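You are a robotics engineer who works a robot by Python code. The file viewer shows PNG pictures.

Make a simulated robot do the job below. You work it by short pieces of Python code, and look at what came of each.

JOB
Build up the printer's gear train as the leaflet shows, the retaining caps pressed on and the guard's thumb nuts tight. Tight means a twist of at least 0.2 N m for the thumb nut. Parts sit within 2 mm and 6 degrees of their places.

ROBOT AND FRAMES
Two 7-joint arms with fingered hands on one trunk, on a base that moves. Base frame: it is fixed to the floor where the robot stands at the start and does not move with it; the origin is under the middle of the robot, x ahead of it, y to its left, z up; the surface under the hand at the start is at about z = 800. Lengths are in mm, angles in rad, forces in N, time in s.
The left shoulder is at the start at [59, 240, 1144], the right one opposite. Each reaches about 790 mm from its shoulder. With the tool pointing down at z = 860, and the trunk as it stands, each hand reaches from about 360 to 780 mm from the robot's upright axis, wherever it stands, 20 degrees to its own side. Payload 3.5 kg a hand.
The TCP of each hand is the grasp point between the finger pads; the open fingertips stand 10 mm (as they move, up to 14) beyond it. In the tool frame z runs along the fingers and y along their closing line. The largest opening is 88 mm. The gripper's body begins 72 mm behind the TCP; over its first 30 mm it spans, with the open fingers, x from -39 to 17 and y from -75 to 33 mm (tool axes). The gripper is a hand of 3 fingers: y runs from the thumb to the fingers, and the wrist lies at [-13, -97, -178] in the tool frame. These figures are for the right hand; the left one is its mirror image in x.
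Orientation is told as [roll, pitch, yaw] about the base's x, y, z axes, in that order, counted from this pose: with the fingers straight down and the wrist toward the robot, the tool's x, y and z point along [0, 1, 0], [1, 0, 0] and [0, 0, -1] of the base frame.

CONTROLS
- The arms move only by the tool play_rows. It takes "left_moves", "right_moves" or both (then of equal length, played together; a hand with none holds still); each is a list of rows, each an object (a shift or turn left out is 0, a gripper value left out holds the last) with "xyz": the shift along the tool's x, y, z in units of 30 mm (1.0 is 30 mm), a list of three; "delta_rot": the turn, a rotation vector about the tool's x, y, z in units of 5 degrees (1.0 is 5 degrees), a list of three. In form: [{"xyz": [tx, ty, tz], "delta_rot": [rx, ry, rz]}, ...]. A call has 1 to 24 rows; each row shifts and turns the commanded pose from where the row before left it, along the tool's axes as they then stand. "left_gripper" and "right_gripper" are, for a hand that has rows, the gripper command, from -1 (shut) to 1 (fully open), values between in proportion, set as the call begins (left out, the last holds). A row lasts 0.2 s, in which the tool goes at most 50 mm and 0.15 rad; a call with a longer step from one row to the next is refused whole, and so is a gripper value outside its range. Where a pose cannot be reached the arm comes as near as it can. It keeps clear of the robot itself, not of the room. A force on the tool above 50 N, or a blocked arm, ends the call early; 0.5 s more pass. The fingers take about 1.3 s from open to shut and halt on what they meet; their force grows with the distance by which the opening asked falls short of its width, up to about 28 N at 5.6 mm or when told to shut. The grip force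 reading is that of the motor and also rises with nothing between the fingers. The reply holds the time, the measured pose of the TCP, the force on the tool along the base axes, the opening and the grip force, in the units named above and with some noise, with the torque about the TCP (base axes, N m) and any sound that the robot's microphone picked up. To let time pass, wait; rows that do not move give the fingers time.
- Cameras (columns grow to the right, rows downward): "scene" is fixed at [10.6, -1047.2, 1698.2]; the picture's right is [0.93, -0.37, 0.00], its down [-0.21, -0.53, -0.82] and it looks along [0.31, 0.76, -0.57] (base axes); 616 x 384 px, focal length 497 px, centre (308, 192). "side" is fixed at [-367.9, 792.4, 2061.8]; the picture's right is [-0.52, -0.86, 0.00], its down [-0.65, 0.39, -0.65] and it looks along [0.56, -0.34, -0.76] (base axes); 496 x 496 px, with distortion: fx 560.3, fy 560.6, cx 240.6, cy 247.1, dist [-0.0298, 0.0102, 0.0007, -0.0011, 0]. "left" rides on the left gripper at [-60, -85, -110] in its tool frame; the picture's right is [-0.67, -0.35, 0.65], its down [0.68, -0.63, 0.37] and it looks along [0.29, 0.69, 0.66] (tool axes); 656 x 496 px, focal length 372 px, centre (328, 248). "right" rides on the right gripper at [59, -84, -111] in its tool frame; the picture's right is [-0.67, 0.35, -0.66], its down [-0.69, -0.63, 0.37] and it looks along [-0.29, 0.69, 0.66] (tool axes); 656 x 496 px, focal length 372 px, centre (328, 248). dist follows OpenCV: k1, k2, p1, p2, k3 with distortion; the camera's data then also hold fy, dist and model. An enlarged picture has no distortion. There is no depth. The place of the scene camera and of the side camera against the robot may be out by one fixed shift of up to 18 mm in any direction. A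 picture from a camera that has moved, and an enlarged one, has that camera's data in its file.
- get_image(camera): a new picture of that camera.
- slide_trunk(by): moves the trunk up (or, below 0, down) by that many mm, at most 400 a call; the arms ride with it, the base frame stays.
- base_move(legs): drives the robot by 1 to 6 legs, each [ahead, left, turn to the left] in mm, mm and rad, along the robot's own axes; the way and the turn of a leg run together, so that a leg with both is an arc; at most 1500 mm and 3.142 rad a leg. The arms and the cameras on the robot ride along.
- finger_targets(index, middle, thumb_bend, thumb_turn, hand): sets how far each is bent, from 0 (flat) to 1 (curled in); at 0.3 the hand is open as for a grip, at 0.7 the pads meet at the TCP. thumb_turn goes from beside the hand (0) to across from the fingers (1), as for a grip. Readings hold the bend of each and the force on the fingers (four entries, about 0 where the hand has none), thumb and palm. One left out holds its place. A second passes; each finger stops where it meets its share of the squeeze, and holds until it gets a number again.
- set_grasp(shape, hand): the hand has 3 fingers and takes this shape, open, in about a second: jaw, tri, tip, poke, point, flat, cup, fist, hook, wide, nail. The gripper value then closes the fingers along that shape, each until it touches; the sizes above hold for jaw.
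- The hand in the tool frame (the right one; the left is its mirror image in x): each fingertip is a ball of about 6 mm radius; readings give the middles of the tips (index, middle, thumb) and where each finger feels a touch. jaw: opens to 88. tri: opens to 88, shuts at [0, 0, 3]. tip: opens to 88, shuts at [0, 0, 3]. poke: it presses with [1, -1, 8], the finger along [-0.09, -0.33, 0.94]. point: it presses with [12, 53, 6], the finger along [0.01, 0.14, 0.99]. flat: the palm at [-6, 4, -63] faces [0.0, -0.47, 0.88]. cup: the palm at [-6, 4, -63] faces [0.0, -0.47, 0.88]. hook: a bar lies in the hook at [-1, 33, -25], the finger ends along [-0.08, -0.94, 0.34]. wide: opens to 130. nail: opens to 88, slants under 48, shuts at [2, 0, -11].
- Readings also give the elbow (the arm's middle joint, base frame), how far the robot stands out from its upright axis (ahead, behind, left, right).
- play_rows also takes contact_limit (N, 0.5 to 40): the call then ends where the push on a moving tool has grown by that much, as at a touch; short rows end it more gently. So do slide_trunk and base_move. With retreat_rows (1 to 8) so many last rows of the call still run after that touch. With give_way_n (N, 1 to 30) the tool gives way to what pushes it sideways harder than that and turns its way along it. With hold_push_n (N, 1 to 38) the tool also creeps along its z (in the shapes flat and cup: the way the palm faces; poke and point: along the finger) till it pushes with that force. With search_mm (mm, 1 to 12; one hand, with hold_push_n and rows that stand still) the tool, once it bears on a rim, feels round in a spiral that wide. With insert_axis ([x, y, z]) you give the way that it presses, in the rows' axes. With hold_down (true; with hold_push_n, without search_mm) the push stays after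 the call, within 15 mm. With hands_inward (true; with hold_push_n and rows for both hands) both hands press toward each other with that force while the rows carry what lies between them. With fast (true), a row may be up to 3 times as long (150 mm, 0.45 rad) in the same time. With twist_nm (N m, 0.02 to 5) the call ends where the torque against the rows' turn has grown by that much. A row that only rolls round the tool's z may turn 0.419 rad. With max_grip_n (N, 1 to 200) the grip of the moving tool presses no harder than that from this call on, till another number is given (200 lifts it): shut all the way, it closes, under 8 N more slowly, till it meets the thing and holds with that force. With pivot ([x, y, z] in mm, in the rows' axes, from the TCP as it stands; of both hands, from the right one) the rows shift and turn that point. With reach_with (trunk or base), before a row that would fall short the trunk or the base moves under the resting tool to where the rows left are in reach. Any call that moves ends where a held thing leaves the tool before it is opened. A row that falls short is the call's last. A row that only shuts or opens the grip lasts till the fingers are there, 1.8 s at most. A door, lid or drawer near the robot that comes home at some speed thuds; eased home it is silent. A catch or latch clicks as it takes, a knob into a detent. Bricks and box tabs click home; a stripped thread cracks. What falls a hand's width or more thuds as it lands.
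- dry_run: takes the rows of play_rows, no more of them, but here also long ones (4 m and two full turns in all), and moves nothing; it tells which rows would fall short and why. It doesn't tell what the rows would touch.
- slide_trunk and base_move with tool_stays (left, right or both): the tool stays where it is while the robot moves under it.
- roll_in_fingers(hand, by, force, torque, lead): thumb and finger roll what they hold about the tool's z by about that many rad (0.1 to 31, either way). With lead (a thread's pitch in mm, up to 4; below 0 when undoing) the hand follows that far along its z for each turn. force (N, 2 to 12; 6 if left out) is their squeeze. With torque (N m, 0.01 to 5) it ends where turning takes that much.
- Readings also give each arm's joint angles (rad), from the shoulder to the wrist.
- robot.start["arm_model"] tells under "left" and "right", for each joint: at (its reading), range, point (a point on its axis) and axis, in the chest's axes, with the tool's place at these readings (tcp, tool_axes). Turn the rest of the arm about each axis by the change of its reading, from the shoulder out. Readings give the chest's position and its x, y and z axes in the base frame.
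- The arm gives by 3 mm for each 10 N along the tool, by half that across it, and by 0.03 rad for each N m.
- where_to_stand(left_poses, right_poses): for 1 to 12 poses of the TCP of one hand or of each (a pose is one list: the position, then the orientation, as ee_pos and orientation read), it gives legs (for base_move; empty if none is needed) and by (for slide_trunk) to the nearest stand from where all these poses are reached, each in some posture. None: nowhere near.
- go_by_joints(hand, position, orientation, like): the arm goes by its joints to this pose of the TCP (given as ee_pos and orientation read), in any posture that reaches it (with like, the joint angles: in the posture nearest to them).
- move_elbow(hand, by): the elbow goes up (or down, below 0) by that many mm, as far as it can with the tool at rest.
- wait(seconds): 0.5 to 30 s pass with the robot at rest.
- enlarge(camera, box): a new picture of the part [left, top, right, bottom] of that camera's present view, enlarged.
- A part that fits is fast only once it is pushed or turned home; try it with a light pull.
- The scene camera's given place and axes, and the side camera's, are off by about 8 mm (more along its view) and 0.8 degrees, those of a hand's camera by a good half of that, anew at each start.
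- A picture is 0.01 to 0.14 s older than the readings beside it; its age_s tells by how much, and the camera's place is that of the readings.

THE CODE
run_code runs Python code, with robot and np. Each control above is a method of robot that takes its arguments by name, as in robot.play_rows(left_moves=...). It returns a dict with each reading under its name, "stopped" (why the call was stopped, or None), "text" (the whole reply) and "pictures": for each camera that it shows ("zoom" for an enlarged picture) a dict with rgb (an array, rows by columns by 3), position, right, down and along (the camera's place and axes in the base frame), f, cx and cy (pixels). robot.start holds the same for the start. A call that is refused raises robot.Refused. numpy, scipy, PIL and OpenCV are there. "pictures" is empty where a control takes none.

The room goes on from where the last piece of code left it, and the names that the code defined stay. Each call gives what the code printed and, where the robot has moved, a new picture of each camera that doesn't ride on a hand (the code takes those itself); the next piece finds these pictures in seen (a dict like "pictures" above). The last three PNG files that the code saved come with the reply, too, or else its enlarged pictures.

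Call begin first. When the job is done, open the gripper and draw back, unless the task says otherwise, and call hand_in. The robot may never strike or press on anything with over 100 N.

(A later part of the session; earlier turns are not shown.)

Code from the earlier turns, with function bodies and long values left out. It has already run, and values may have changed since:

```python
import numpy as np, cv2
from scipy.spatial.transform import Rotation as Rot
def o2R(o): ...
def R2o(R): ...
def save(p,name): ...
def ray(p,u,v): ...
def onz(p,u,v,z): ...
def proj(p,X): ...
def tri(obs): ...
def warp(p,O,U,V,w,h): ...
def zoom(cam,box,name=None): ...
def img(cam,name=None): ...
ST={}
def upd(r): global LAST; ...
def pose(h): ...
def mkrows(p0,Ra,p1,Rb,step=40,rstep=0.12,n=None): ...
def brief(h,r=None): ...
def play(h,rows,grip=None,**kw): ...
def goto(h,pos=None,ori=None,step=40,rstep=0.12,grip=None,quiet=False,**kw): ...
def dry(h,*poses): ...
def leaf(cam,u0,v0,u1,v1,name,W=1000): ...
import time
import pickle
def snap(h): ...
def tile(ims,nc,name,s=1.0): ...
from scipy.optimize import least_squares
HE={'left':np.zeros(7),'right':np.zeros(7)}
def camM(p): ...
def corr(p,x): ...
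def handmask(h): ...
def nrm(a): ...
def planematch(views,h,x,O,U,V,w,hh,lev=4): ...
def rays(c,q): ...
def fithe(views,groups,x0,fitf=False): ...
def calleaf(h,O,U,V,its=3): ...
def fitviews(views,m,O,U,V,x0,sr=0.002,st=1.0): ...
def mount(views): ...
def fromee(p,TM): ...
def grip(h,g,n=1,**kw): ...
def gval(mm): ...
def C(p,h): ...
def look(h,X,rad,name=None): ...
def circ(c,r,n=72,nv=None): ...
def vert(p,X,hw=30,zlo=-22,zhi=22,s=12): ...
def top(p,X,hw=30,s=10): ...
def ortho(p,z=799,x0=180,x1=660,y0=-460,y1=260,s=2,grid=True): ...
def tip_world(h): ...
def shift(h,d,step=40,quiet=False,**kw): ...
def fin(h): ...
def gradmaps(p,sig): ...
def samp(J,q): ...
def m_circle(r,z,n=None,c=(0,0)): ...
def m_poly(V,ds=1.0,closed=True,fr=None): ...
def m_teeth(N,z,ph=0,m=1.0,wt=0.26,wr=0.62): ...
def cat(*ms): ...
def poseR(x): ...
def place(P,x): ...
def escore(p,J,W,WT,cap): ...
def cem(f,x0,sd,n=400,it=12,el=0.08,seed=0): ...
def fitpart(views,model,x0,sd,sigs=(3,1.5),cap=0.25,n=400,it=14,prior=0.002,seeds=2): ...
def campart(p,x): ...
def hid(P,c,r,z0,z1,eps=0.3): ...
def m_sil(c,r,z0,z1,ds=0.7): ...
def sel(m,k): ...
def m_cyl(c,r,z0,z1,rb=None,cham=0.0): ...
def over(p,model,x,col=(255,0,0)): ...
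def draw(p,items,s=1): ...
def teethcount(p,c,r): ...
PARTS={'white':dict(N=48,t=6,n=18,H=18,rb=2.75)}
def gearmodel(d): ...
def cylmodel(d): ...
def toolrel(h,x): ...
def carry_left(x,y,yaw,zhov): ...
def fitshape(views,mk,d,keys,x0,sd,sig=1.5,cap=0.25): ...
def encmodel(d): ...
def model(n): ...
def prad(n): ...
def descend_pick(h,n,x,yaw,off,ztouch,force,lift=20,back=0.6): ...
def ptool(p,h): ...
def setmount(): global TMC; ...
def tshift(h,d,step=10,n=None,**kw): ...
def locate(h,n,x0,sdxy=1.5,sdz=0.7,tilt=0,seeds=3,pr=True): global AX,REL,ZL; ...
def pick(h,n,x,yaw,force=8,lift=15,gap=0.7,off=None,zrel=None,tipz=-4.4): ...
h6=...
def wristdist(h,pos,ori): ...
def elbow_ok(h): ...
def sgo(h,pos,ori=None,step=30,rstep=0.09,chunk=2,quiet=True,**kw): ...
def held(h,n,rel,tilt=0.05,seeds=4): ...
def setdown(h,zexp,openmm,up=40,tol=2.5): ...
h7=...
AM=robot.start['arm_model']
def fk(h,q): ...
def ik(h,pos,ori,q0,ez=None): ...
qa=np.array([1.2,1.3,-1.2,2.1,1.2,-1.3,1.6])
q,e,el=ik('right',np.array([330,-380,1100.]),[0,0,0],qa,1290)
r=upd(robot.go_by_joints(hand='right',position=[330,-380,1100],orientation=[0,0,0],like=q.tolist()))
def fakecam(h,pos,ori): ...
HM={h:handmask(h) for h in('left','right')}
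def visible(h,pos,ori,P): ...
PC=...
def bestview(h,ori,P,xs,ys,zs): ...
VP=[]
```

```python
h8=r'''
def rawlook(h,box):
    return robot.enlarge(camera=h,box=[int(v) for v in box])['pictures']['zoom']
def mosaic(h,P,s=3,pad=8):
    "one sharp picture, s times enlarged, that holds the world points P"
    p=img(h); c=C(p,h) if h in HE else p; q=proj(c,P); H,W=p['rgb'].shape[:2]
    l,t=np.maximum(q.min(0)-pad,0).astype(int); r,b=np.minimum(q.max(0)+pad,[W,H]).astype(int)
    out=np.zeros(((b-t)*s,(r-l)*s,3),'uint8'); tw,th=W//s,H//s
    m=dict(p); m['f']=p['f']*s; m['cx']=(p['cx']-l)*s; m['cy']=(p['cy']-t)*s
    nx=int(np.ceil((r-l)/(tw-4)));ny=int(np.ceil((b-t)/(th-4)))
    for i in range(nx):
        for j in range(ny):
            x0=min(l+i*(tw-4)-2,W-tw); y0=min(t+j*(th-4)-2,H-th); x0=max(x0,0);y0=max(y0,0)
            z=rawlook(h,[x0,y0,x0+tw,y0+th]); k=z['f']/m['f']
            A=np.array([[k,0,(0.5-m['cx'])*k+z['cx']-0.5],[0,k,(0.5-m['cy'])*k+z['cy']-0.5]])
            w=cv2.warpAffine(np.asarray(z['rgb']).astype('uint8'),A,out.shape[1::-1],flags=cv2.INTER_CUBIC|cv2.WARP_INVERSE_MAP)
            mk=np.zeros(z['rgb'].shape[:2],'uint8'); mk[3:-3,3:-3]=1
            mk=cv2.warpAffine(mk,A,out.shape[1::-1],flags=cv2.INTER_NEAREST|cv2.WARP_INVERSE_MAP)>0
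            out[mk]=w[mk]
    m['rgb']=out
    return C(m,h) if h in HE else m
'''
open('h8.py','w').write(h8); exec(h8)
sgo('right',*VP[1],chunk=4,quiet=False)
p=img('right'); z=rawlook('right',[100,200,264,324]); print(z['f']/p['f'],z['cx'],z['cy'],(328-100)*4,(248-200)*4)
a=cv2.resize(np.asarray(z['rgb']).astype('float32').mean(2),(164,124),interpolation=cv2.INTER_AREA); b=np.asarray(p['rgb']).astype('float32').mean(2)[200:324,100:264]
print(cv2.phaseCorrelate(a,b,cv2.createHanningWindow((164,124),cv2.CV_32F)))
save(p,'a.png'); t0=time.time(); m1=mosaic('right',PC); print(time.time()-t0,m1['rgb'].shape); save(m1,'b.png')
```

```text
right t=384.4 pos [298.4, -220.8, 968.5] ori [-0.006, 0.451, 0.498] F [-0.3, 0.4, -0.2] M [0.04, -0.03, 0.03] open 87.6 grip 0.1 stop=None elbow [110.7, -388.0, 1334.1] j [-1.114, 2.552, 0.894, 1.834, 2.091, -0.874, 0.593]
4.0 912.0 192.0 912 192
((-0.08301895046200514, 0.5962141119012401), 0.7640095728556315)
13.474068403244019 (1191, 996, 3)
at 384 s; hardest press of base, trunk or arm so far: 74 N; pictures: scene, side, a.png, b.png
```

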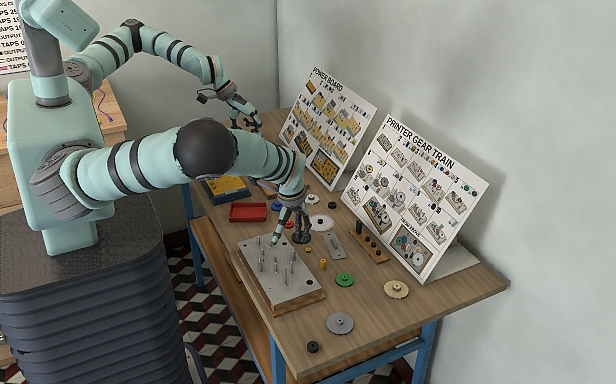

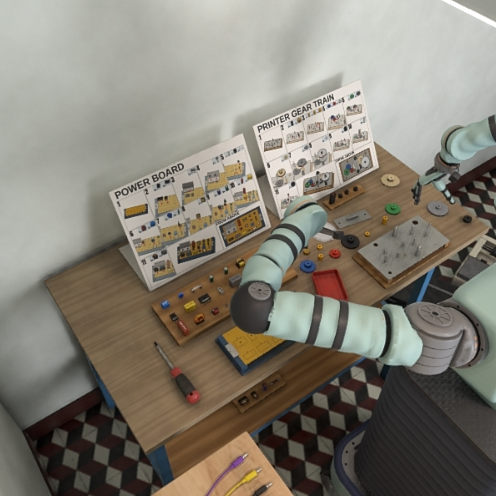

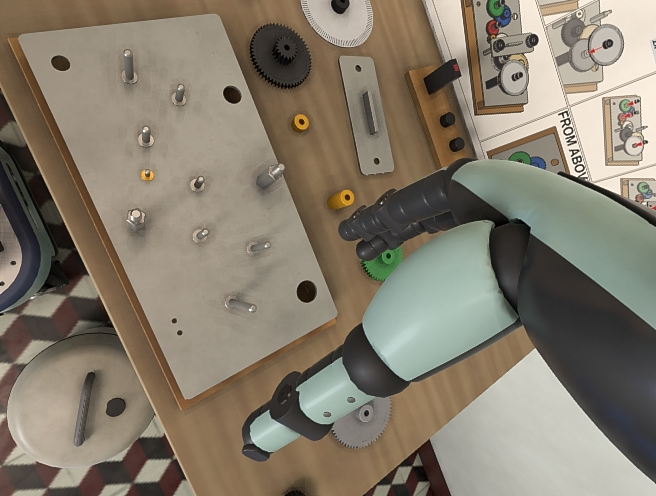

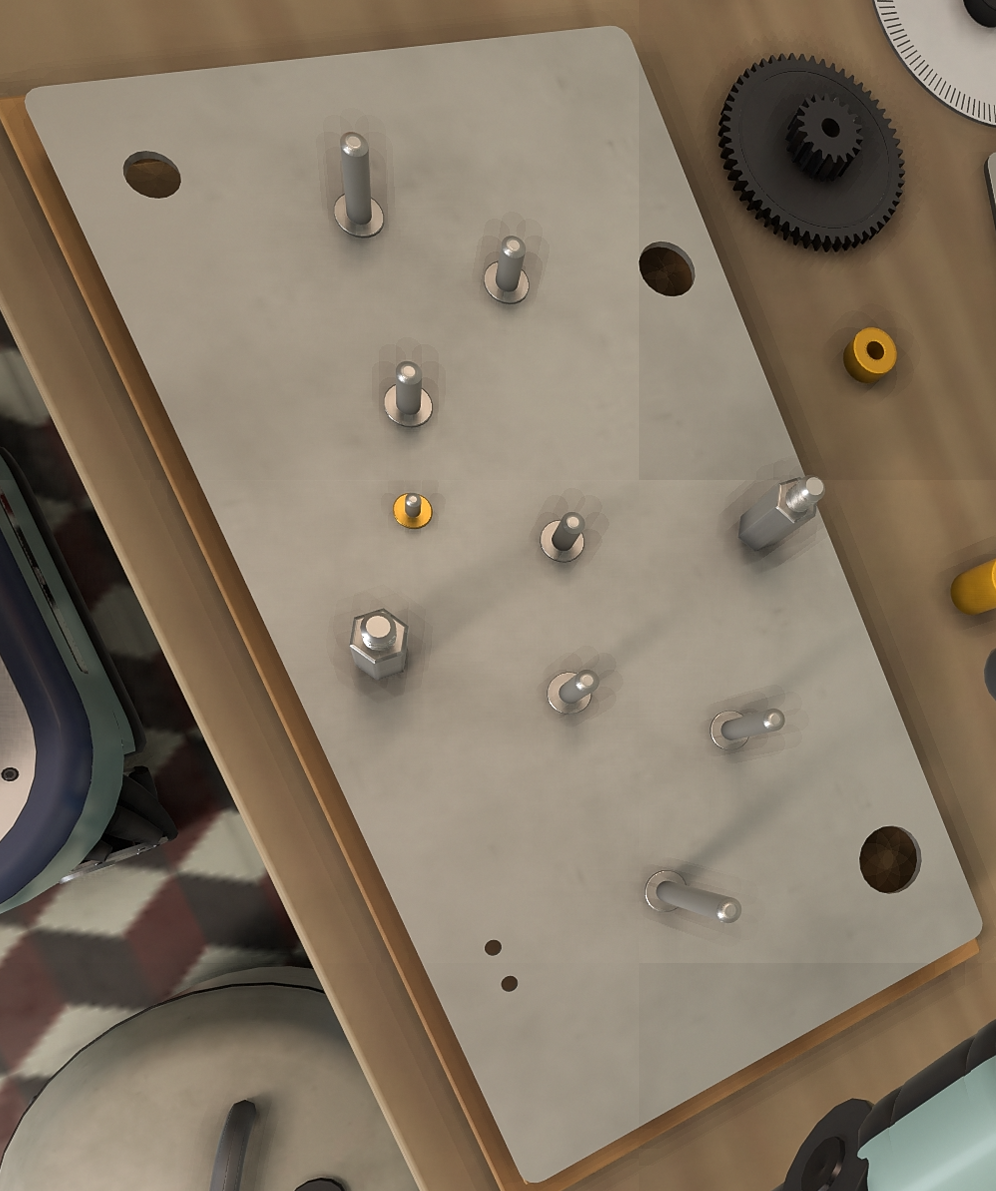

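```python
def C(p,h):
    q=corr(p,HE[h]); q['cx']=p['cx']-0.5; q['cy']=p['cy']-0.5; q['raw']={k:v for k,v in p.items() if k!='rgb'}; q['hand']=h; return q
def addee(m,h): m['ee']=np.array(ST[h+'_ee_pos']); m['ori']=np.array(ST[h+'_orientation']); return m
PV=[]
upd(robot.wait(seconds=0.5)); PV.append(addee(mosaic('right',PC),'right'))
for P in (VP[3],([300,-200,1000],[0,0.2,0.2]),VP[2]):
    if sgo('right',*P,chunk=4,quiet=False): upd(robot.wait(seconds=0.5)); PV.append(addee(mosaic('right',PC),'right'))
sgo('right',[330,-330,1020],[0,0,0],chunk=4,quiet=False)
for ori in ([0,0,-1.2],[0,-0.3,-1.4],[0,-0.4,-1.0],[0,0.2,-0.8]):
    b=bestview('left',ori,PC,range(200,480,20),range(-100,240,20),range(880,1060,20)); print(ori,b)
    if b: print(dry('left',(b[1],ori)).split('\n')[0][:150])
tile(PV,4,'a.png',0.4)
```

```text
right t=386.4 pos [318.1, -237.4, 958.8] ori [0.105, 0.403, 0.612] F [0.3, -0.4, 0.2] M [0.01, 0.02, 0.05] open 87.6 grip 0.0 stop=None elbow [110.4, -392.2, 1324.2] j [-1.175, 2.553, 0.857, 1.693, 2.346, -0.778, 0.185]
right t=389.5 pos [297.1, -198.9, 1000.9] ori [0.005, 0.194, 0.2] F [0.2, 0.7, 0.2] M [0.0, 0.02, 0.05] open 87.6 grip 0.0 stop=None elbow [83.3, -376.4, 1383.5] j [-0.77, 2.555, 0.604, 2.108, 1.597, -0.616, 1.323]
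right t=391.9 pos [231.1, -158.3, 1021.4] ori [-0.203, 0.284, -0.138] F [0.8, -0.1, -0.6] M [0.03, -0.05, -0.01] open 87.6 grip 0.1 stop=None elbow [113.2, -382.9, 1337.7] j [-1.145, 2.559, 1.274, 2.248, 1.864, -1.548, 2.028]
right t=395.6 pos [330.9, -330.5, 1019.5] ori [-0.003, 0.005, -0.002] F [0.0, 0.5, 0.1] M [0.0, 0.03, 0.0] open 87.6 grip 0.1 stop=None elbow [9.6, -469.6, 1332.1] j [-0.819, 2.135, 0.62, 2.032, 1.396, -0.719, 1.258]
[0, 0, -1.2] (np.float64(356.739689378389), [280, -60, 880])
every row is in reach
[0, -0.3, -1.4] (np.float64(407.19312697895396), [340, 0, 880])
every row is in reach
[0, -0.4, -1.0] (np.float64(403.7136171889358), [300, 0, 880])
every row is in reach
[0, 0.2, -0.8] (np.float64(371.48811489292683), [320, -40, 960])
every row is in reach
at 396 s; hardest press of base, trunk or arm so far: 74 N; pictures: scene, side, a.png
```

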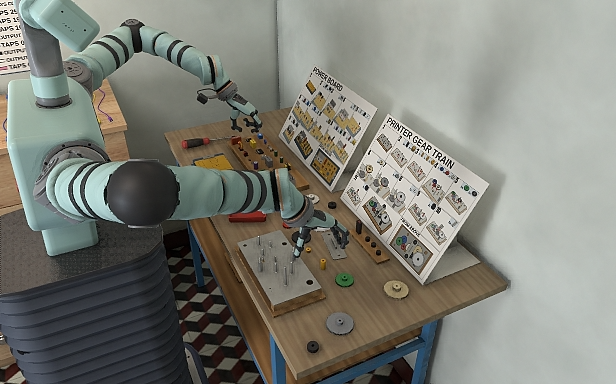

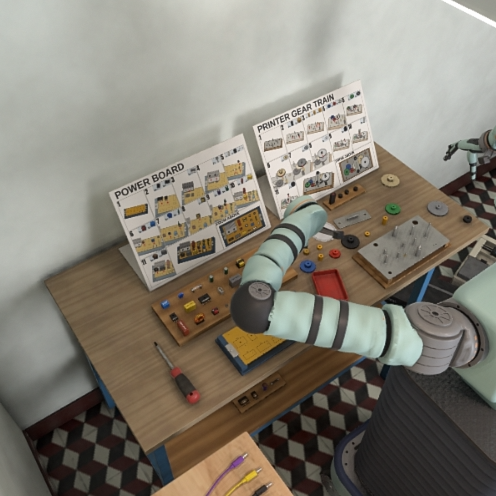

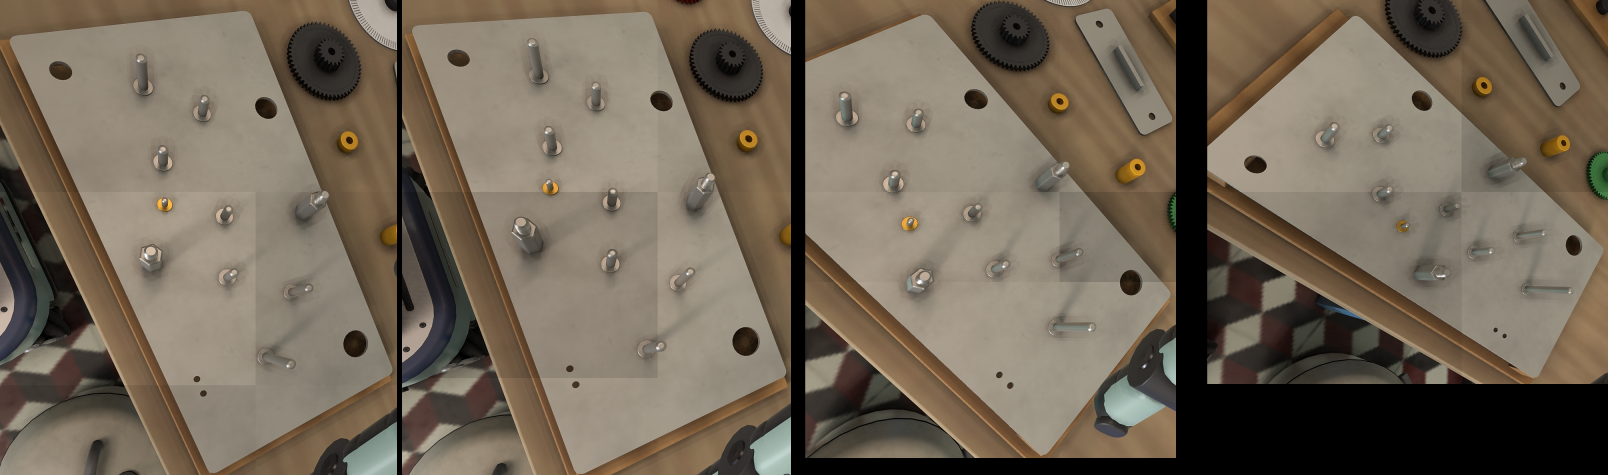

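```python
h6=h6.replace("""        if not elbow_ok(h):
            upd""","""        want=p0+(np.asarray(pos,float)-p0)*min(i+chunk,len(rows))/len(rows)
        if np.linalg.norm(pose(h)[0]-want)>7: print('FELL SHORT',want.round(),brief(h),ST[h+'_joint angles']); return False
        if not elbow_ok(h):
            upd""")
open('h6.py','w').write(h6); exec(h6)
h8=h8.replace("out[mk]=w[mk]","g=np.asarray(p['rgb'])[y0:y0+th,x0:x0+tw].mean((0,1))/np.asarray(z['rgb']).mean((0,1)); out[mk]=np.clip(w[mk]*g,0,255)")
open('h8.py','w').write(h8); exec(h8)
q,e,el=ik('right',np.array([350,-300,1000.]),[0,0,0],qa,1240); print(q,e,el)
r=upd(robot.go_by_joints(hand='right',position=[350,-300,1000],orientation=[0,0,0],like=q.tolist())); print(brief('right'),ST['right_joint angles'],ST['right_elbow'])
print(ST['left_joint angles'],ST['left_elbow'])
for P in [([340,60,960],[0,0,-1.0]),([300,10,900],[0,-0.4,-1.0]),([350,10,900],[0,-0.3,-1.4])]:
    if sgo('left',*P,chunk=3,quiet=False):
        upd(robot.wait(seconds=0.5)); PV.append(addee(mosaic('left',PC),'left'))
tile(PV[4:],3,'a.png',0.7)
```

```text
[ 0.94260654  1.61489799 -0.99736179  2.10011197  1.32885431 -1.11062532  1.34063715] 0.0014948731252520005 [  38.01077728 -492.81844186 1239.44574799]
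right t=398.3 pos [349.5, -299.9, 999.5] ori [-0.003, 0.007, 0.0] F [-0.5, 0.0, 0.4] M [0.02, 0.02, -0.03] open 87.6 grip 0.0 stop=None [0.895, 1.607, -0.951, 2.105, 1.328, -1.127, 1.34] [37.4, -493.6, 1237.5]
[1.459, 1.246, -1.37, 2.044, 1.531, -0.962, 0.857] [85.4, 494.4, 1257.5]
left t=400.6 pos [342.6, 59.9, 959.4] ori [0.005, 0.001, -0.994] F [0.9, -0.2, -0.5] M [-0.01, 0.01, 0.01] open 25.8 grip 0.0 stop=None elbow [165.3, 400.0, 1192.2] j [1.415, 0.782, -1.396, 1.749, 1.522, -0.883, 0.522]
left t=403.0 pos [296.5, 11.1, 901.4] ori [-0.003, -0.399, -1.001] F [0.9, 0.1, -0.3] M [0.0, 0.0, -0.03] open 25.8 grip 0.1 stop=None elbow [112.7, 414.2, 1063.4] j [0.929, 0.705, -1.208, 1.895, 0.712, -0.593, 0.698]
left t=406.1 pos [350.1, 9.4, 897.8] ori [0.0, -0.301, -1.401] F [0.0, 0.0, -0.4] M [0.0, 0.01, -0.02] open 25.8 grip 0.1 stop=None elbow [200.8, 282.9, 1261.8] j [1.833, 0.443, -2.325, 1.426, 0.935, 0.546, 0.56]
at 407 s; hardest press of base, trunk or arm so far: 74 N; pictures: scene, side, a.png
```

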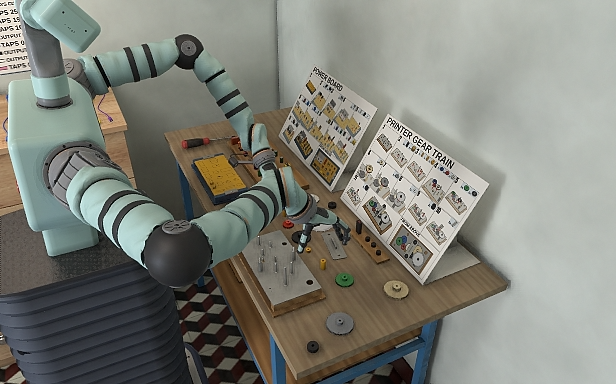

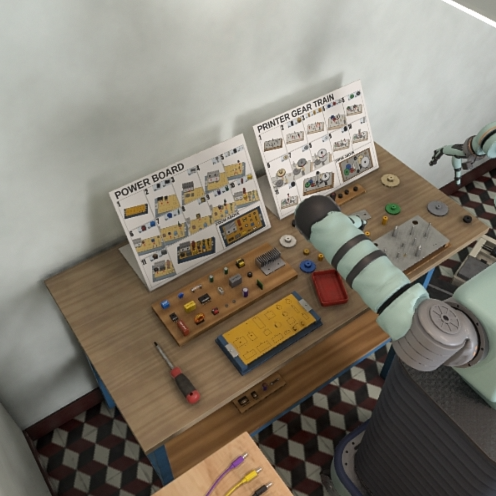

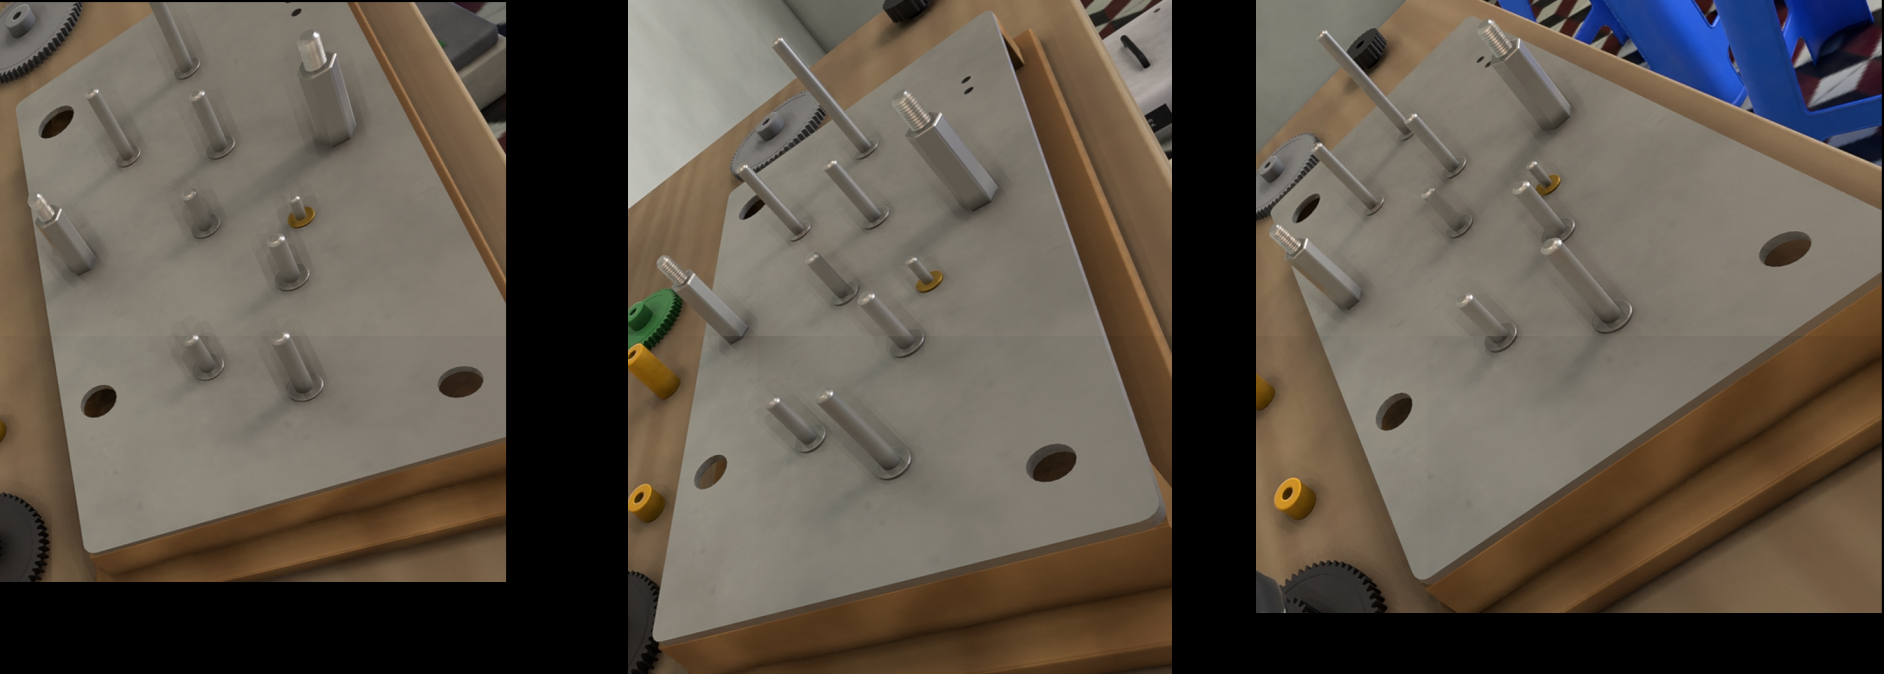

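```python
A=m1; B=PV[5]
obs=dict(H1=((152,174),(604,660)),H2=((666,268),(117,673)),s1=((493,947),(486,129)),s2=((509,983),(483,113)),green=((353,141),(281,563)),blue=((513,245),(207,574)),red=((408,371),(339,424)),motor=((413,499),(406,373)),white=((572,521),(264,367)),dark=((586,680),(290,234)),cream=((774,718),(166,240)),grey=((729,910),(214,59)),postF=((378,627),(393,137)),postB=((813,487),(51,373)))
T3={}
for k,(a,b) in obs.items():
    T3[k],e=tri([(A,*a),(B,*b)]); print(k,T3[k].round(1),e)
zp=np.mean([T3[k][2] for k in('H1','H2','s1','s2')]); print(zp)
cs=np.array([onz(A,*q,zp) for q in[(22,89),(628,24),(985,935),(530,1187)]]); print(cs.round(1),np.linalg.norm(cs-np.roll(cs,1,0),axis=1))
for k,q in dict(green=(359,216),blue=(506,283),red=(408,405),motor=(412,510),white=(562,540),dark=(569,691),cream=(730,730),grey=(666,890),H3=(890,859)).items(): print(k,onz(A,*q,zp+0.8).round(1))
```

```text
H1 [239.  -45.4 830.2] [1.05, 1.05]
H2 [340.1 -78.5 829.8] [1.14, 1.14]
s1 [ 250.4 -223.1  829.2] [0.67, 0.67]
s2 [ 250.9 -232.2  829.2] [0.73, 0.73]
green [274.8 -57.8 860.1] [1.41, 1.41]
blue [301.1 -76.7 848.5] [1.35, 1.35]
red [ 271.5 -100.8  851.1] [1.04, 1.04]
motor [ 265.  -124.   839.4] [1.04, 1.04]
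white [ 293.8 -138.1  848.6] [1.2, 1.2]
dark [ 284.  -173.1  857.1] [1.08, 1.08]
cream [ 317.9 -193.4  865.7] [1.43, 1.43]
grey [ 290.5 -225.8  887. ] [0.96, 0.96]
postF [ 248.9 -153.7  872.3] [1.1, 1.1]
postB [ 341.5 -147.3  872. ] [1.3, 1.3]
829.5853604092964
[[ 223.2  -25.9  829.6]
 [ 352.1  -16.6  829.6]
 [ 368.4 -268.9  829.6]
 [ 241.4 -277.2  829.6]] [251.89814281 129.15282633 252.79229126 127.33304123]
green [276.  -57.9 830.4]
blue [302.1 -76.7 830.4]
red [ 272.4 -100.8  830.4]
motor [ 265.8 -123.9  830.4]
white [ 294.9 -137.9  830.4]
dark [ 285.  -172.5  830.4]
cream [ 318.7 -193.1  830.4]
grey [ 291.1 -225.   830.4]
H3 [ 348.5 -238.9  830.4]
at 407 s; hardest press of base, trunk or arm so far: 74 N; pictures: none, as the robot has not moved
```

```python
h9=r'''
SH=['green','blue','red','motor','white','dark','cream','grey']
def plate_feats(pm,cam,skip=()):
    "edge samples (P,T,id) of the plate as seen from cam"
    z=pm['z']; out=[]; cx,cy,an,L,W=pm['rect']; U=np.array([np.sin(an),-np.cos(an),0]); V=np.array([np.cos(an),np.sin(an),0]); c=np.array([cx,cy,z])
    def lin(a,b,n): t=(np.arange(n)+.5)/n; return a+(b-a)*t[:,None],np.tile((b-a)/np.linalg.norm(b-a),(n,1))
    for s in(1,-1):
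        out.append(lin(c+s*V*W/2-U*(L/2-6),c+s*V*W/2+U*(L/2-6),50)); out.append(lin(c+s*U*L/2-V*(W/2-6),c+s*U*L/2+V*(W/2-6),30))
    for k in('H1','H2','H3'): out.append(m_circle(pm[k][2],z,40,pm[k][:2]))
    for k in('s1','s2'): out.append(m_circle(pm['rs'][0],z,24,pm[k][:2]))
    a=np.linspace(0,1,24)
    for k in SH+['postF','postB']:
        if k in skip: continue
        x,y=pm[k][:2]; d=cam[:2]-[x,y]; a0=np.arctan2(d[1],d[0]); H=HT[k]
        r=pm['rad'][1] if k=='motor' else pm['rad'][2] if k[0]=='p' else pm['rad'][0]
        if k[0]!='p':
            rc=pm['col'][1] if k=='motor' else pm['col'][0]; t=a0+(a-.5)*2.6
            out.append((np.stack([x+rc*np.cos(t),y+rc*np.sin(t),0*t+z+pm['col'][2]],1),np.stack([-np.sin(t),np.cos(t),0*t],1)))
        da=np.arccos(r/np.linalg.norm(d))
        for s in(1,-1):
            b=np.array([x+r*np.cos(a0+s*da),y+r*np.sin(a0+s*da),z]); out.append(lin(b+[0,0,(H-9 if k[0]=='p' else 3)],b+[0,0,H-2.5],12))
    return cat(*out)
def measure(p,P,T,rng,J,mask=None):
    q=proj(p,P); t=proj(p,P+0.05*T)-q; t/=np.linalg.norm(t,axis=1,keepdims=True)+1e-9; n=np.stack([-t[:,1],t[:,0]],1)
    s=np.arange(-rng,rng+.01,0.25); j=samp(J,q[:,None]+s[None,:,None]*n[:,None]); nx,ny=n[:,:1],n[:,1:]
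    g=np.sqrt(np.maximum(j[...,0]*nx*nx+2*j[...,1]*nx*ny+j[...,2]*ny*ny,0)); gt=np.sqrt(np.maximum(j[...,0]*ny*ny-2*j[...,1]*nx*ny+j[...,2]*nx*nx,0))
    pk=np.zeros_like(g,bool); pk[:,1:-1]=(g[:,1:-1]>=g[:,:-2])&(g[:,1:-1]>g[:,2:])
    sc=np.where(pk&(g>2*gt),np.tanh(g/0.15)*np.exp(-0.5*(s/(0.7*rng))**2),0); k=sc.argmax(1); i=np.arange(len(q))
    H,W=J.shape[:2]; ok=(sc[i,k]>0)&(g[i,k]>0.05)&(q[:,0]>5)&(q[:,1]>5)&(q[:,0]<W-6)&(q[:,1]<H-6)&((P-p['position'])@p['along']>20)
    return q+s[k,None]*n,n,ok*np.tanh(g[i,k]/0.15)
def cem_cam(p,P,T,sig,st,sr,seed=0):
    J=gradmaps(p,sig); M=camM(p); c0=P.mean(0); o=np.array(p['position'])
    def f(X):
        R=Rot.from_rotvec(X[:,:3]).as_matrix(); W=np.einsum('nij,kj->nki',R,P-c0)+c0+X[:,None,3:]
        return escore(p,J,W,np.broadcast_to(T,W.shape),0.25).mean(1)-0.002*((X/np.r_[[sr]*3,[st]*3])**2).sum(1)
    X,s=cem(f,np.zeros(6),np.r_[[sr]*3,[st]*3],n=250,it=9,seed=seed)
    R=Rot.from_rotvec(X[:3]).as_matrix(); o2=R.T@(o-c0-X[3:])+c0
    return np.r_[Rot.from_matrix(M.T@R.T@M).as_rotvec(),M.T@(o2-o)],s
'''
open('h9.py','w').write(h9); exec(h9)
HT=dict(green=30.5,blue=19,red=21.5,motor=10,white=19,dark=27.5,cream=36,grey=57.5,postF=42.5,postB=42.5)
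pm=dict(z=830.0,rect=[296.3,-147.1,0.067,252.3,128.2],H1=[239.8,-45.4,5.2],H2=[340.9,-78.5,7],H3=[348.5,-238.9,9],s1=[251,-223],s2=[251.5,-232],rs=[1.7],rad=[2.5,1.5,3.0],col=[4.7,3.8,0.6],
 green=[276,-57.9],blue=[302.1,-76.7],red=[272.4,-100.8],motor=[265.8,-123.9],white=[294.9,-137.9],dark=[285,-172.5],cream=[318.7,-193.1],grey=[291.1,-225],postF=[249.7,-153.5],postB=[342.3,-147.1])
E=[]
for p in PV:
    P,T=plate_feats(pm,p['position']); e,s=cem_cam(p,P,T,4,1.2,0.002); E.append(e); print(e.round(3),round(s,2))
keys=[k for k in pm if k!='z']
def pack(pm): return np.concatenate([pm[k] for k in keys])
def unpack(v):
    o=dict(z=pm['z']);i=0
    for k in keys: n=len(pm[k]); o[k]=v[i:i+n]; i+=n
    return o
v=pack(pm); nv=len(v); E=np.array(E); Js=[gradmaps(p,1.0) for p in PV]
for rng in (6,4,3,2.5,2):
    m_=unpack(v); ms=[measure(corr(p,e),*plate_feats(m_,p['position']),rng,J) for p,e,J in zip(PV,E,Js)]
    def res(w):
        m_=unpack(w[:nv]); EE=w[nv:].reshape(-1,6); R=[]
        for p,e,(q,n,wt) in zip(PV,EE,ms):
            P,T=plate_feats(m_,p['position']); R.append(((proj(corr(p,e),P)-q)*n).sum(1)*wt/0.5)
        return np.concatenate(R+[(EE/np.r_[[0.003]*3,[1.2]*3]).ravel()*0.5])
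    s=least_squares(res,np.r_[v,E.ravel()],loss='soft_l1',x_scale='jac',max_nfev=8); v=s.x[:nv]; E=s.x[nv:].reshape(-1,6)
    r=s.fun[:-E.size]; r=r[r!=0]; print(rng,len(r),np.median(abs(r))*0.5)
pm=unpack(v)
for k in pm: print(k,np.round(pm[k],2))
for p,e in zip(PV,E): print(p['hand'],(e[:3]*1000).round(1),e[3:].round(2))
save(draw(corr(PV[0],E[0]),[(plate_feats(pm,PV[0]['position'])[0],(255,0,0))]),'a.png')
save(draw(corr(PV[5],E[5]),[(plate_feats(pm,PV[5]['position'])[0],(255,0,0)),(np.array([[*pm[k],830+HT[k]] for k in HT]),(0,255,0))]),'b.png')
```

```text
[-0.001  0.001 -0.001  0.205 -1.236 -0.79 ] 0.62
[-0.001  0.001 -0.001 -0.237 -2.21  -1.612] 0.63
[-0.001 -0.001  0.     1.34  -2.455 -0.682] 0.52
[-0.001  0.     0.001  0.714 -1.2   -1.392] 0.57
[ 0.001 -0.     0.002 -1.432 -0.75  -0.346] 0.51
[ 0.003  0.002 -0.001 -2.716  0.423  1.688] 0.51
[ 0.001  0.001  0.004 -1.313 -1.99   0.365] 0.46
6 4752 0.5113797654275931
4 4809 0.40039823973062816
3 4693 0.3328948551724891
2.5 4608 0.2997849038295946
2 4518 0.27856005892576063
z 830.0
rect [ 294.52 -147.81    0.07  251.23  128.61]
H1 [238.72 -46.43   4.73]
H2 [339.8  -79.28   6.77]
H3 [ 347.68 -239.59    8.81]
s1 [ 249.99 -223.57]
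s2 [ 250.65 -232.55]
rs [1.7]
rad [2.48 1.58 2.92]
col [ 4.74  3.78 -0.13]
green [274.78 -58.96]
blue [300.79 -77.74]
red [ 271.26 -101.8 ]
motor [ 264.7  -124.99]
white [ 293.67 -138.78]
dark [ 283.79 -173.57]
cream [ 317.44 -193.64]
grey [ 289.97 -225.54]
postF [ 248.94 -154.24]
postB [ 341.28 -147.49]
right [-2.6 -2.3 -2.6] [-0.29 -0.19  0.26]
right [-1.9 -2.4 -1.4] [-0.63 -0.83 -0.52]
right [-2.9 -2.9 -0.6] [ 0.84 -1.17  0.53]
right [-0.1 -0.9 -2.1] [0.12 0.18 0.22]
left [ 0.   1.5 -0. ] [-0.72 -1.12 -0.81]
left [ 4.2 -2.1  0.8] [0.04 0.34 1.13]
left [0.6 1.  1.3] [-0.42 -2.21 -0.62]
at 407 s; hardest press of base, trunk or arm so far: 74 N; pictures: a.png, b.png
```

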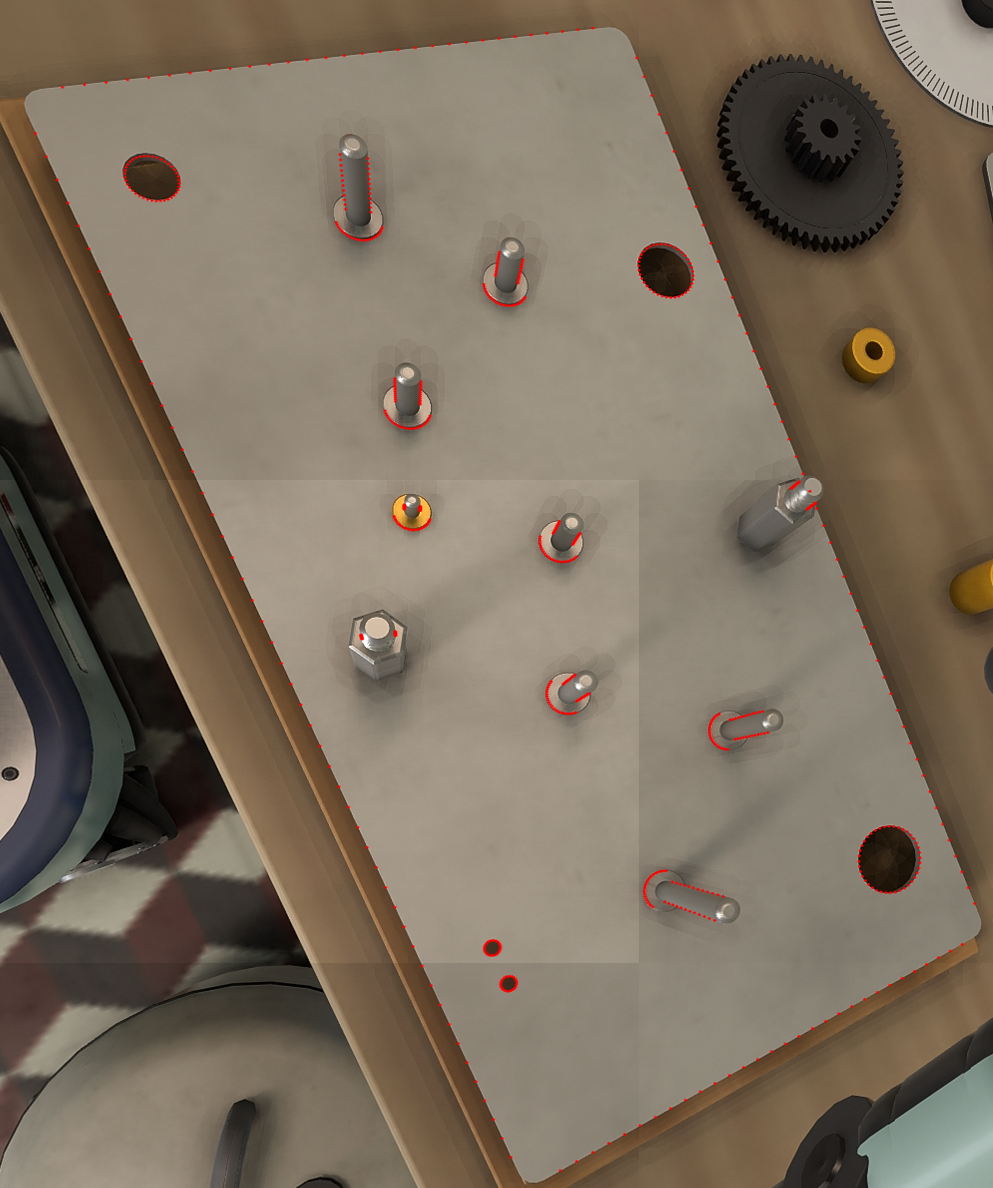

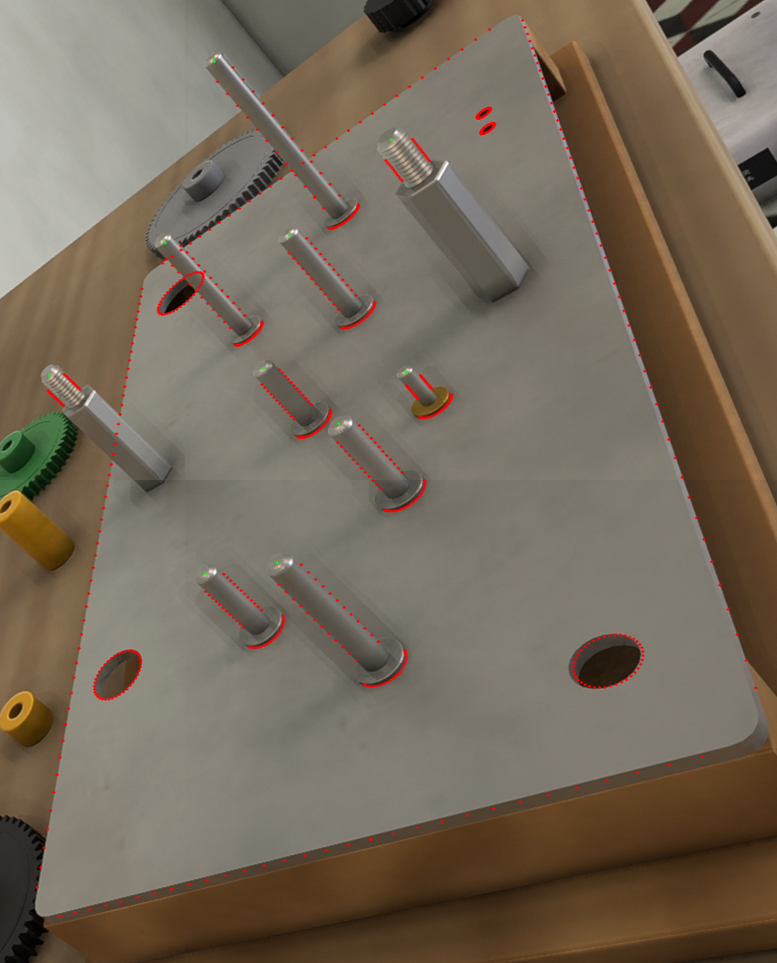

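```python
h9=h9.replace("""    for k in('H1','H2','H3'): out""","""    for s in(1,-1):
        dz=np.array([0,0,-pm['th'][0]])
        for A_,B_,a_,b_,n_ in((V,U,W,L,50),(U,V,L,W,30)):
            if (cam-(c+s*A_*a_/2))@(s*A_)>0.15*(cam[2]-z) and VIS.setdefault((id(cam),s,n_),True): out.append(lin(c+dz+s*A_*a_/2-B_*(b_/2-6),c+dz+s*A_*a_/2+B_*(b_/2-6),n_))
    for k in('H1','H2','H3'):
        d=np.array(pm[k][:2])-cam[:2]; t=np.arctan2(d[1],d[0])+np.linspace(-1,1,14)
        out.append((np.stack([pm[k][0]+pm[k][2]*np.cos(t),pm[k][1]+pm[k][2]*np.sin(t),0*t+z-pm['th'][0]],1),np.stack([-np.sin(t),np.cos(t),0*t],1)))
    for k in('H1','H2','H3'): out""").replace(" and VIS.setdefault((id(cam),s,n_),True)","").replace("(cam-(c+s*A_*a_/2))@(s*A_)>0.15*(cam[2]-z)","(cam-np.array([294.5,-147.8,830]))@(s*(np.array([.9976,.07,0]) if n_==50 else np.array([.07,-.9976,0])))-(64 if n_==50 else 125)>0.15*(cam[2]-830)")
open('h9.py','w').write(h9); exec(h9)
pm['th']=np.array([2.0]); pm['col']=np.array([4.6,3.7,0.0]); keys=[k for k in pm if k!='z']
CD=[('green','blue',32),('blue','red',38),('red','motor',24),('motor','white',32),('white','dark',36),('dark','cream',39),('cream','grey',42)]
E=[]
for p in PV:
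    P,T=plate_feats(pm,p['position']); c=[cem_cam(p,P,T,2,1.2,0.002,seed=k) for k in range(3)]; e,s=max(c,key=lambda t:t[1]); E.append(e); print(e.round(3),[round(t[1],2) for t in c])
v=pack(pm); nv=len(v); E=np.array(E)
for rng in (4,3,2.5,2,2):
    m_=unpack(v); ms=[measure(corr(p,e),*plate_feats(m_,p['position']),rng,J) for p,e,J in zip(PV,E,Js)]
    def res(w):
        m_=unpack(w[:nv]); EE=w[nv:].reshape(-1,6); R=[]
        for p,e,(q,n,wt) in zip(PV,EE,ms):
            P,T=plate_feats(m_,p['position']); R.append(((proj(corr(p,e),P)-q)*n).sum(1)*wt/0.5)
        R.append([(np.linalg.norm(m_[a]-m_[b])-d)/0.05 for a,b,d in CD])
        return np.concatenate(R+[(EE/np.r_[[0.003]*3,[1.2]*3]).ravel()*0.5])
    s=least_squares(res,np.r_[v,E.ravel()],loss='soft_l1',x_scale='jac',max_nfev=8); v=s.x[:nv]; E=s.x[nv:].reshape(-1,6)
    r=s.fun[:-E.size]; r=r[r!=0]; print(rng,len(r),np.median(abs(r))*0.5)
pm=unpack(v)
print({k:np.round(pm[k],2).tolist() for k in pm}); print([round(np.linalg.norm(pm[a]-pm[b]),2) for a,b,d in CD])
for p,e in zip(PV,E): print(p['hand'],(e[:3]*1000).round(1),e[3:].round(2))
tile([draw(corr(PV[k],E[k]),[(plate_feats(pm,PV[k]['position'])[0],(255,0,0)),(np.array([[*pm[k],830+HT[k]] for k in HT]),(0,255,0))]) for k in(5,6)],2,'b.png')
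```

```text
[-0.001  0.    -0.002 -0.869  0.204  0.151] [np.float64(0.7), np.float64(0.7), np.float64(0.7)]
[-0.001  0.001 -0.002 -1.211 -0.812 -0.855] [np.float64(0.72), np.float64(0.72), np.float64(0.72)]
[ 0.001 -0.001  0.     0.61  -0.383 -0.089] [np.float64(0.6), np.float64(0.6), np.float64(0.6)]
[ 0.001  0.    -0.002  0.319  0.53  -0.556] [np.float64(0.65), np.float64(0.65), np.float64(0.65)]
[-0.     0.     0.001 -0.727 -1.616 -1.095] [np.float64(0.59), np.float64(0.59), np.float64(0.59)]
[ 0.002 -0.001  0.002 -0.827 -0.347  0.04 ] [np.float64(0.66), np.float64(0.66), np.float64(0.66)]
[-0.     0.     0.003 -0.598 -2.647 -1.016] [np.float64(0.6), np.float64(0.6), np.float64(0.6)]
4 5272 0.28309653217690167
3 5240 0.24898155477385991
2.5 5182 0.24751983148994666
2 5119 0.24716990917532305
2 5116 0.24457955982070745
{'z': 830.0, 'rect': [295.05, -147.72, 0.07, 249.92, 128.03], 'H1': [239.51, -46.59, 4.9], 'H2': [340.15, -79.26, 6.83], 'H3': [347.95, -239.05, 8.79], 's1': [250.65, -223.05], 's2': [251.31, -231.99], 'rs': [1.68], 'rad': [2.46, 1.57, 2.91], 'col': [4.69, 3.8, -0.29], 'green': [275.3, -59.11], 'blue': [301.28, -77.76], 'red': [271.8, -101.81], 'motor': [265.28, -124.97], 'white': [294.12, -138.69], 'dark': [284.28, -173.35], 'cream': [317.81, -193.32], 'grey': [290.37, -225.09], 'postF': [249.5, -154.1], 'postB': [341.35, -147.26], 'th': [3.01]}
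[np.float64(31.98), np.float64(38.04), np.float64(24.06), np.float64(31.94), np.float64(36.03), np.float64(39.02), np.float64(41.98)]
right [-1.5  1.3 -2.3] [-1.37 -0.27  1.55]
right [-1.   0.7 -1.3] [-1.56 -0.97  0.71]
right [ 0.   1.5 -0.5] [-0.9  -0.52  1.62]
right [ 1.4 -2.1 -1.6] [0.29 0.19 1.52]
left [ 1.1 -0.6  0.7] [ 0.02 -0.98  0.37]
left [ 1.7 -1.6  1.5] [-0.43 -0.08  1.07]
left [0.9 0.2 2.1] [-0.18 -1.96  0.4 ]
at 407 s; hardest press of base, trunk or arm so far: 74 N; pictures: b.png
```

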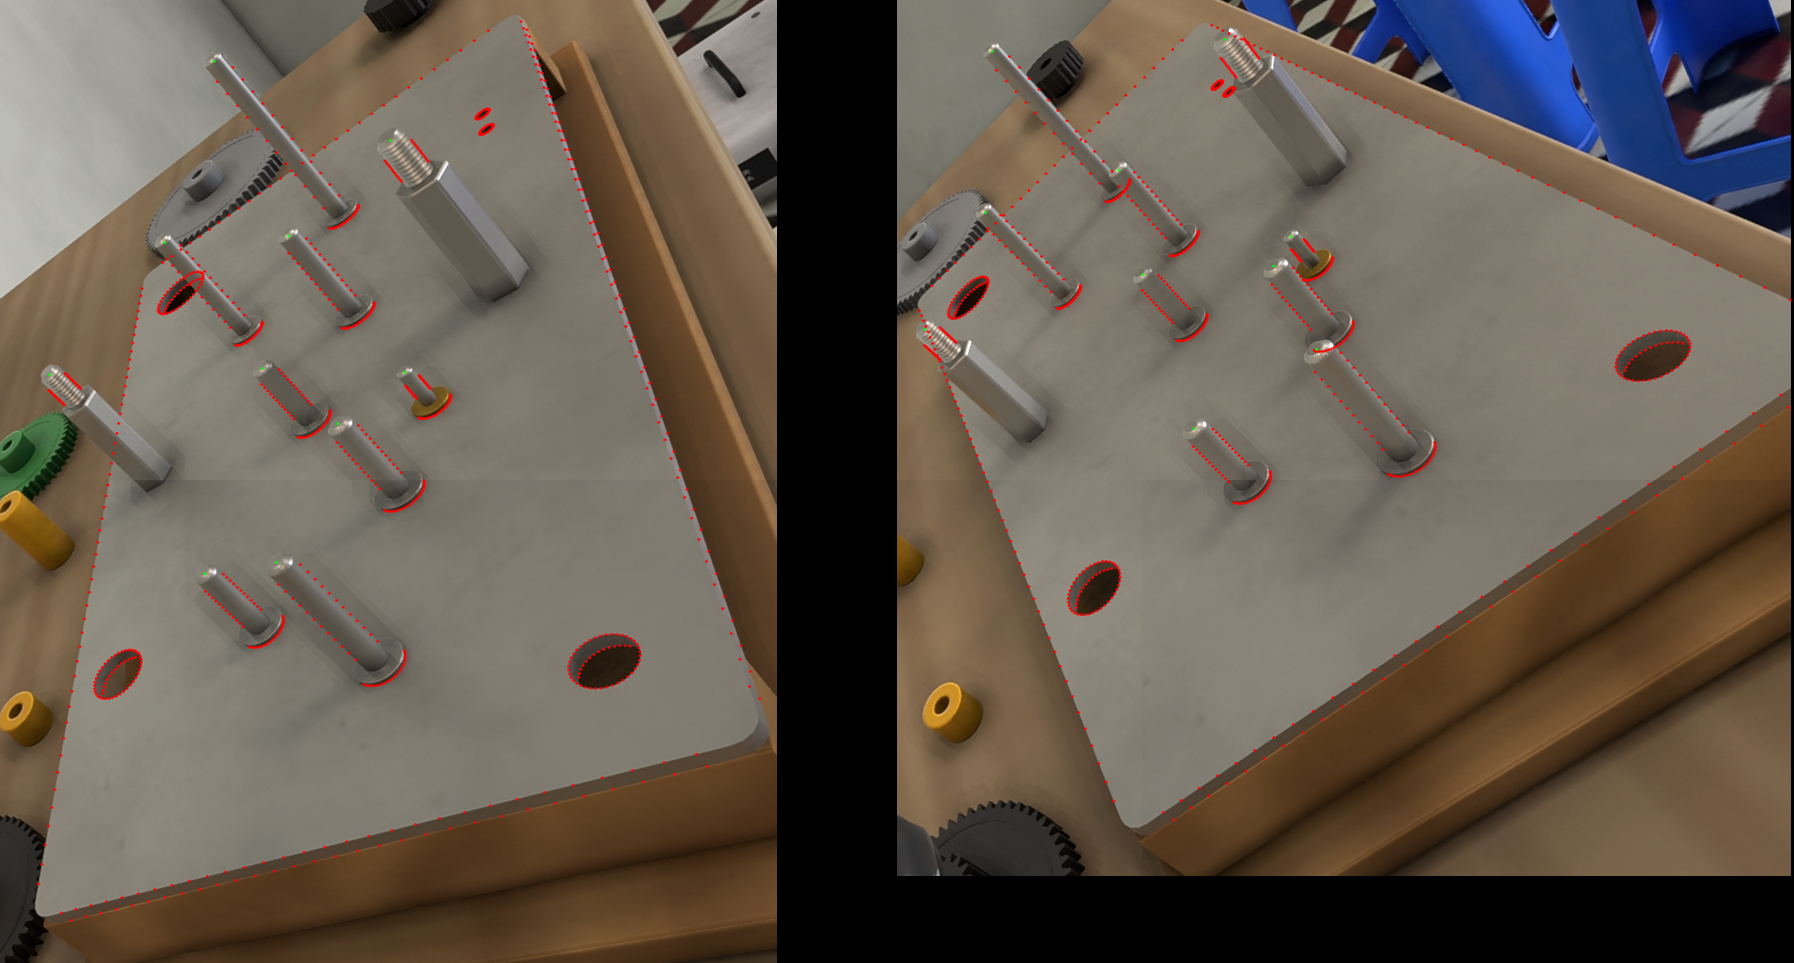

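```python
pickle.dump(dict(pm=pm,HE=HE,HT=HT,PARTS=PARTS,TMC=TMC),open('state.pkl','wb'))
OBS=([300,60,930],[0,-0.4,-1.1])
sgo('left',[320,110,950],[0,-0.3,-1.1],chunk=3,quiet=False)
upd(robot.set_grasp(shape='nail',hand='right')); grip('right',gval(28),2)
SV=[]
for P in [([470,-150,930],[0,0,0.0]),([520,-140,890],[0,0,0.6]),([540,-110,900],[0,0.1,-0.3])]:
    if sgo('right',*P,chunk=4,quiet=False):
        upd(robot.wait(seconds=0.5)); SV.append(look('right',[568,-92,832],38))
tile(SV,3,'a.png')
```

```text
left t=409.1 pos [319.8, 112.4, 949.1] ori [0.0, -0.297, -1.108] F [0.6, 0.4, -0.1] M [0.01, 0.03, 0.01] open 25.8 grip 0.1 stop=None elbow [139.1, 448.2, 1255.5] j [1.611, 1.031, -1.888, 1.918, 1.173, -0.044, 0.393]
right t=415.1 pos [469.2, -148.9, 929.9] ori [0.004, -0.007, -0.001] F [-0.3, -1.0, -0.7] M [0.03, -0.02, 0.0] open 28.2 grip 0.1 stop=None elbow [175.6, -371.8, 1138.4] j [1.121, 0.922, -1.082, 1.592, 1.147, -1.337, 1.457]
right t=418.2 pos [521.4, -138.9, 889.7] ori [-0.001, 0.001, 0.609] F [-0.4, 0.9, -0.3] M [0.03, 0.03, 0.02] open 28.2 grip 0.0 stop=None elbow [190.3, -331.5, 1118.3] j [1.126, 0.757, -1.03, 1.08, 1.566, -0.922, 0.183]
right t=422.3 pos [540.7, -111.0, 900.4] ori [-0.001, 0.102, -0.304] F [-0.4, -1.0, -0.1] M [-0.01, -0.01, 0.01] open 28.2 grip 0.1 stop=None elbow [219.3, -255.7, 1138.3] j [1.302, 0.536, -1.171, 0.913, 1.246, -1.354, 1.503]
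at 423 s; hardest press of base, trunk or arm so far: 74 N; pictures: scene, side, a.png
```

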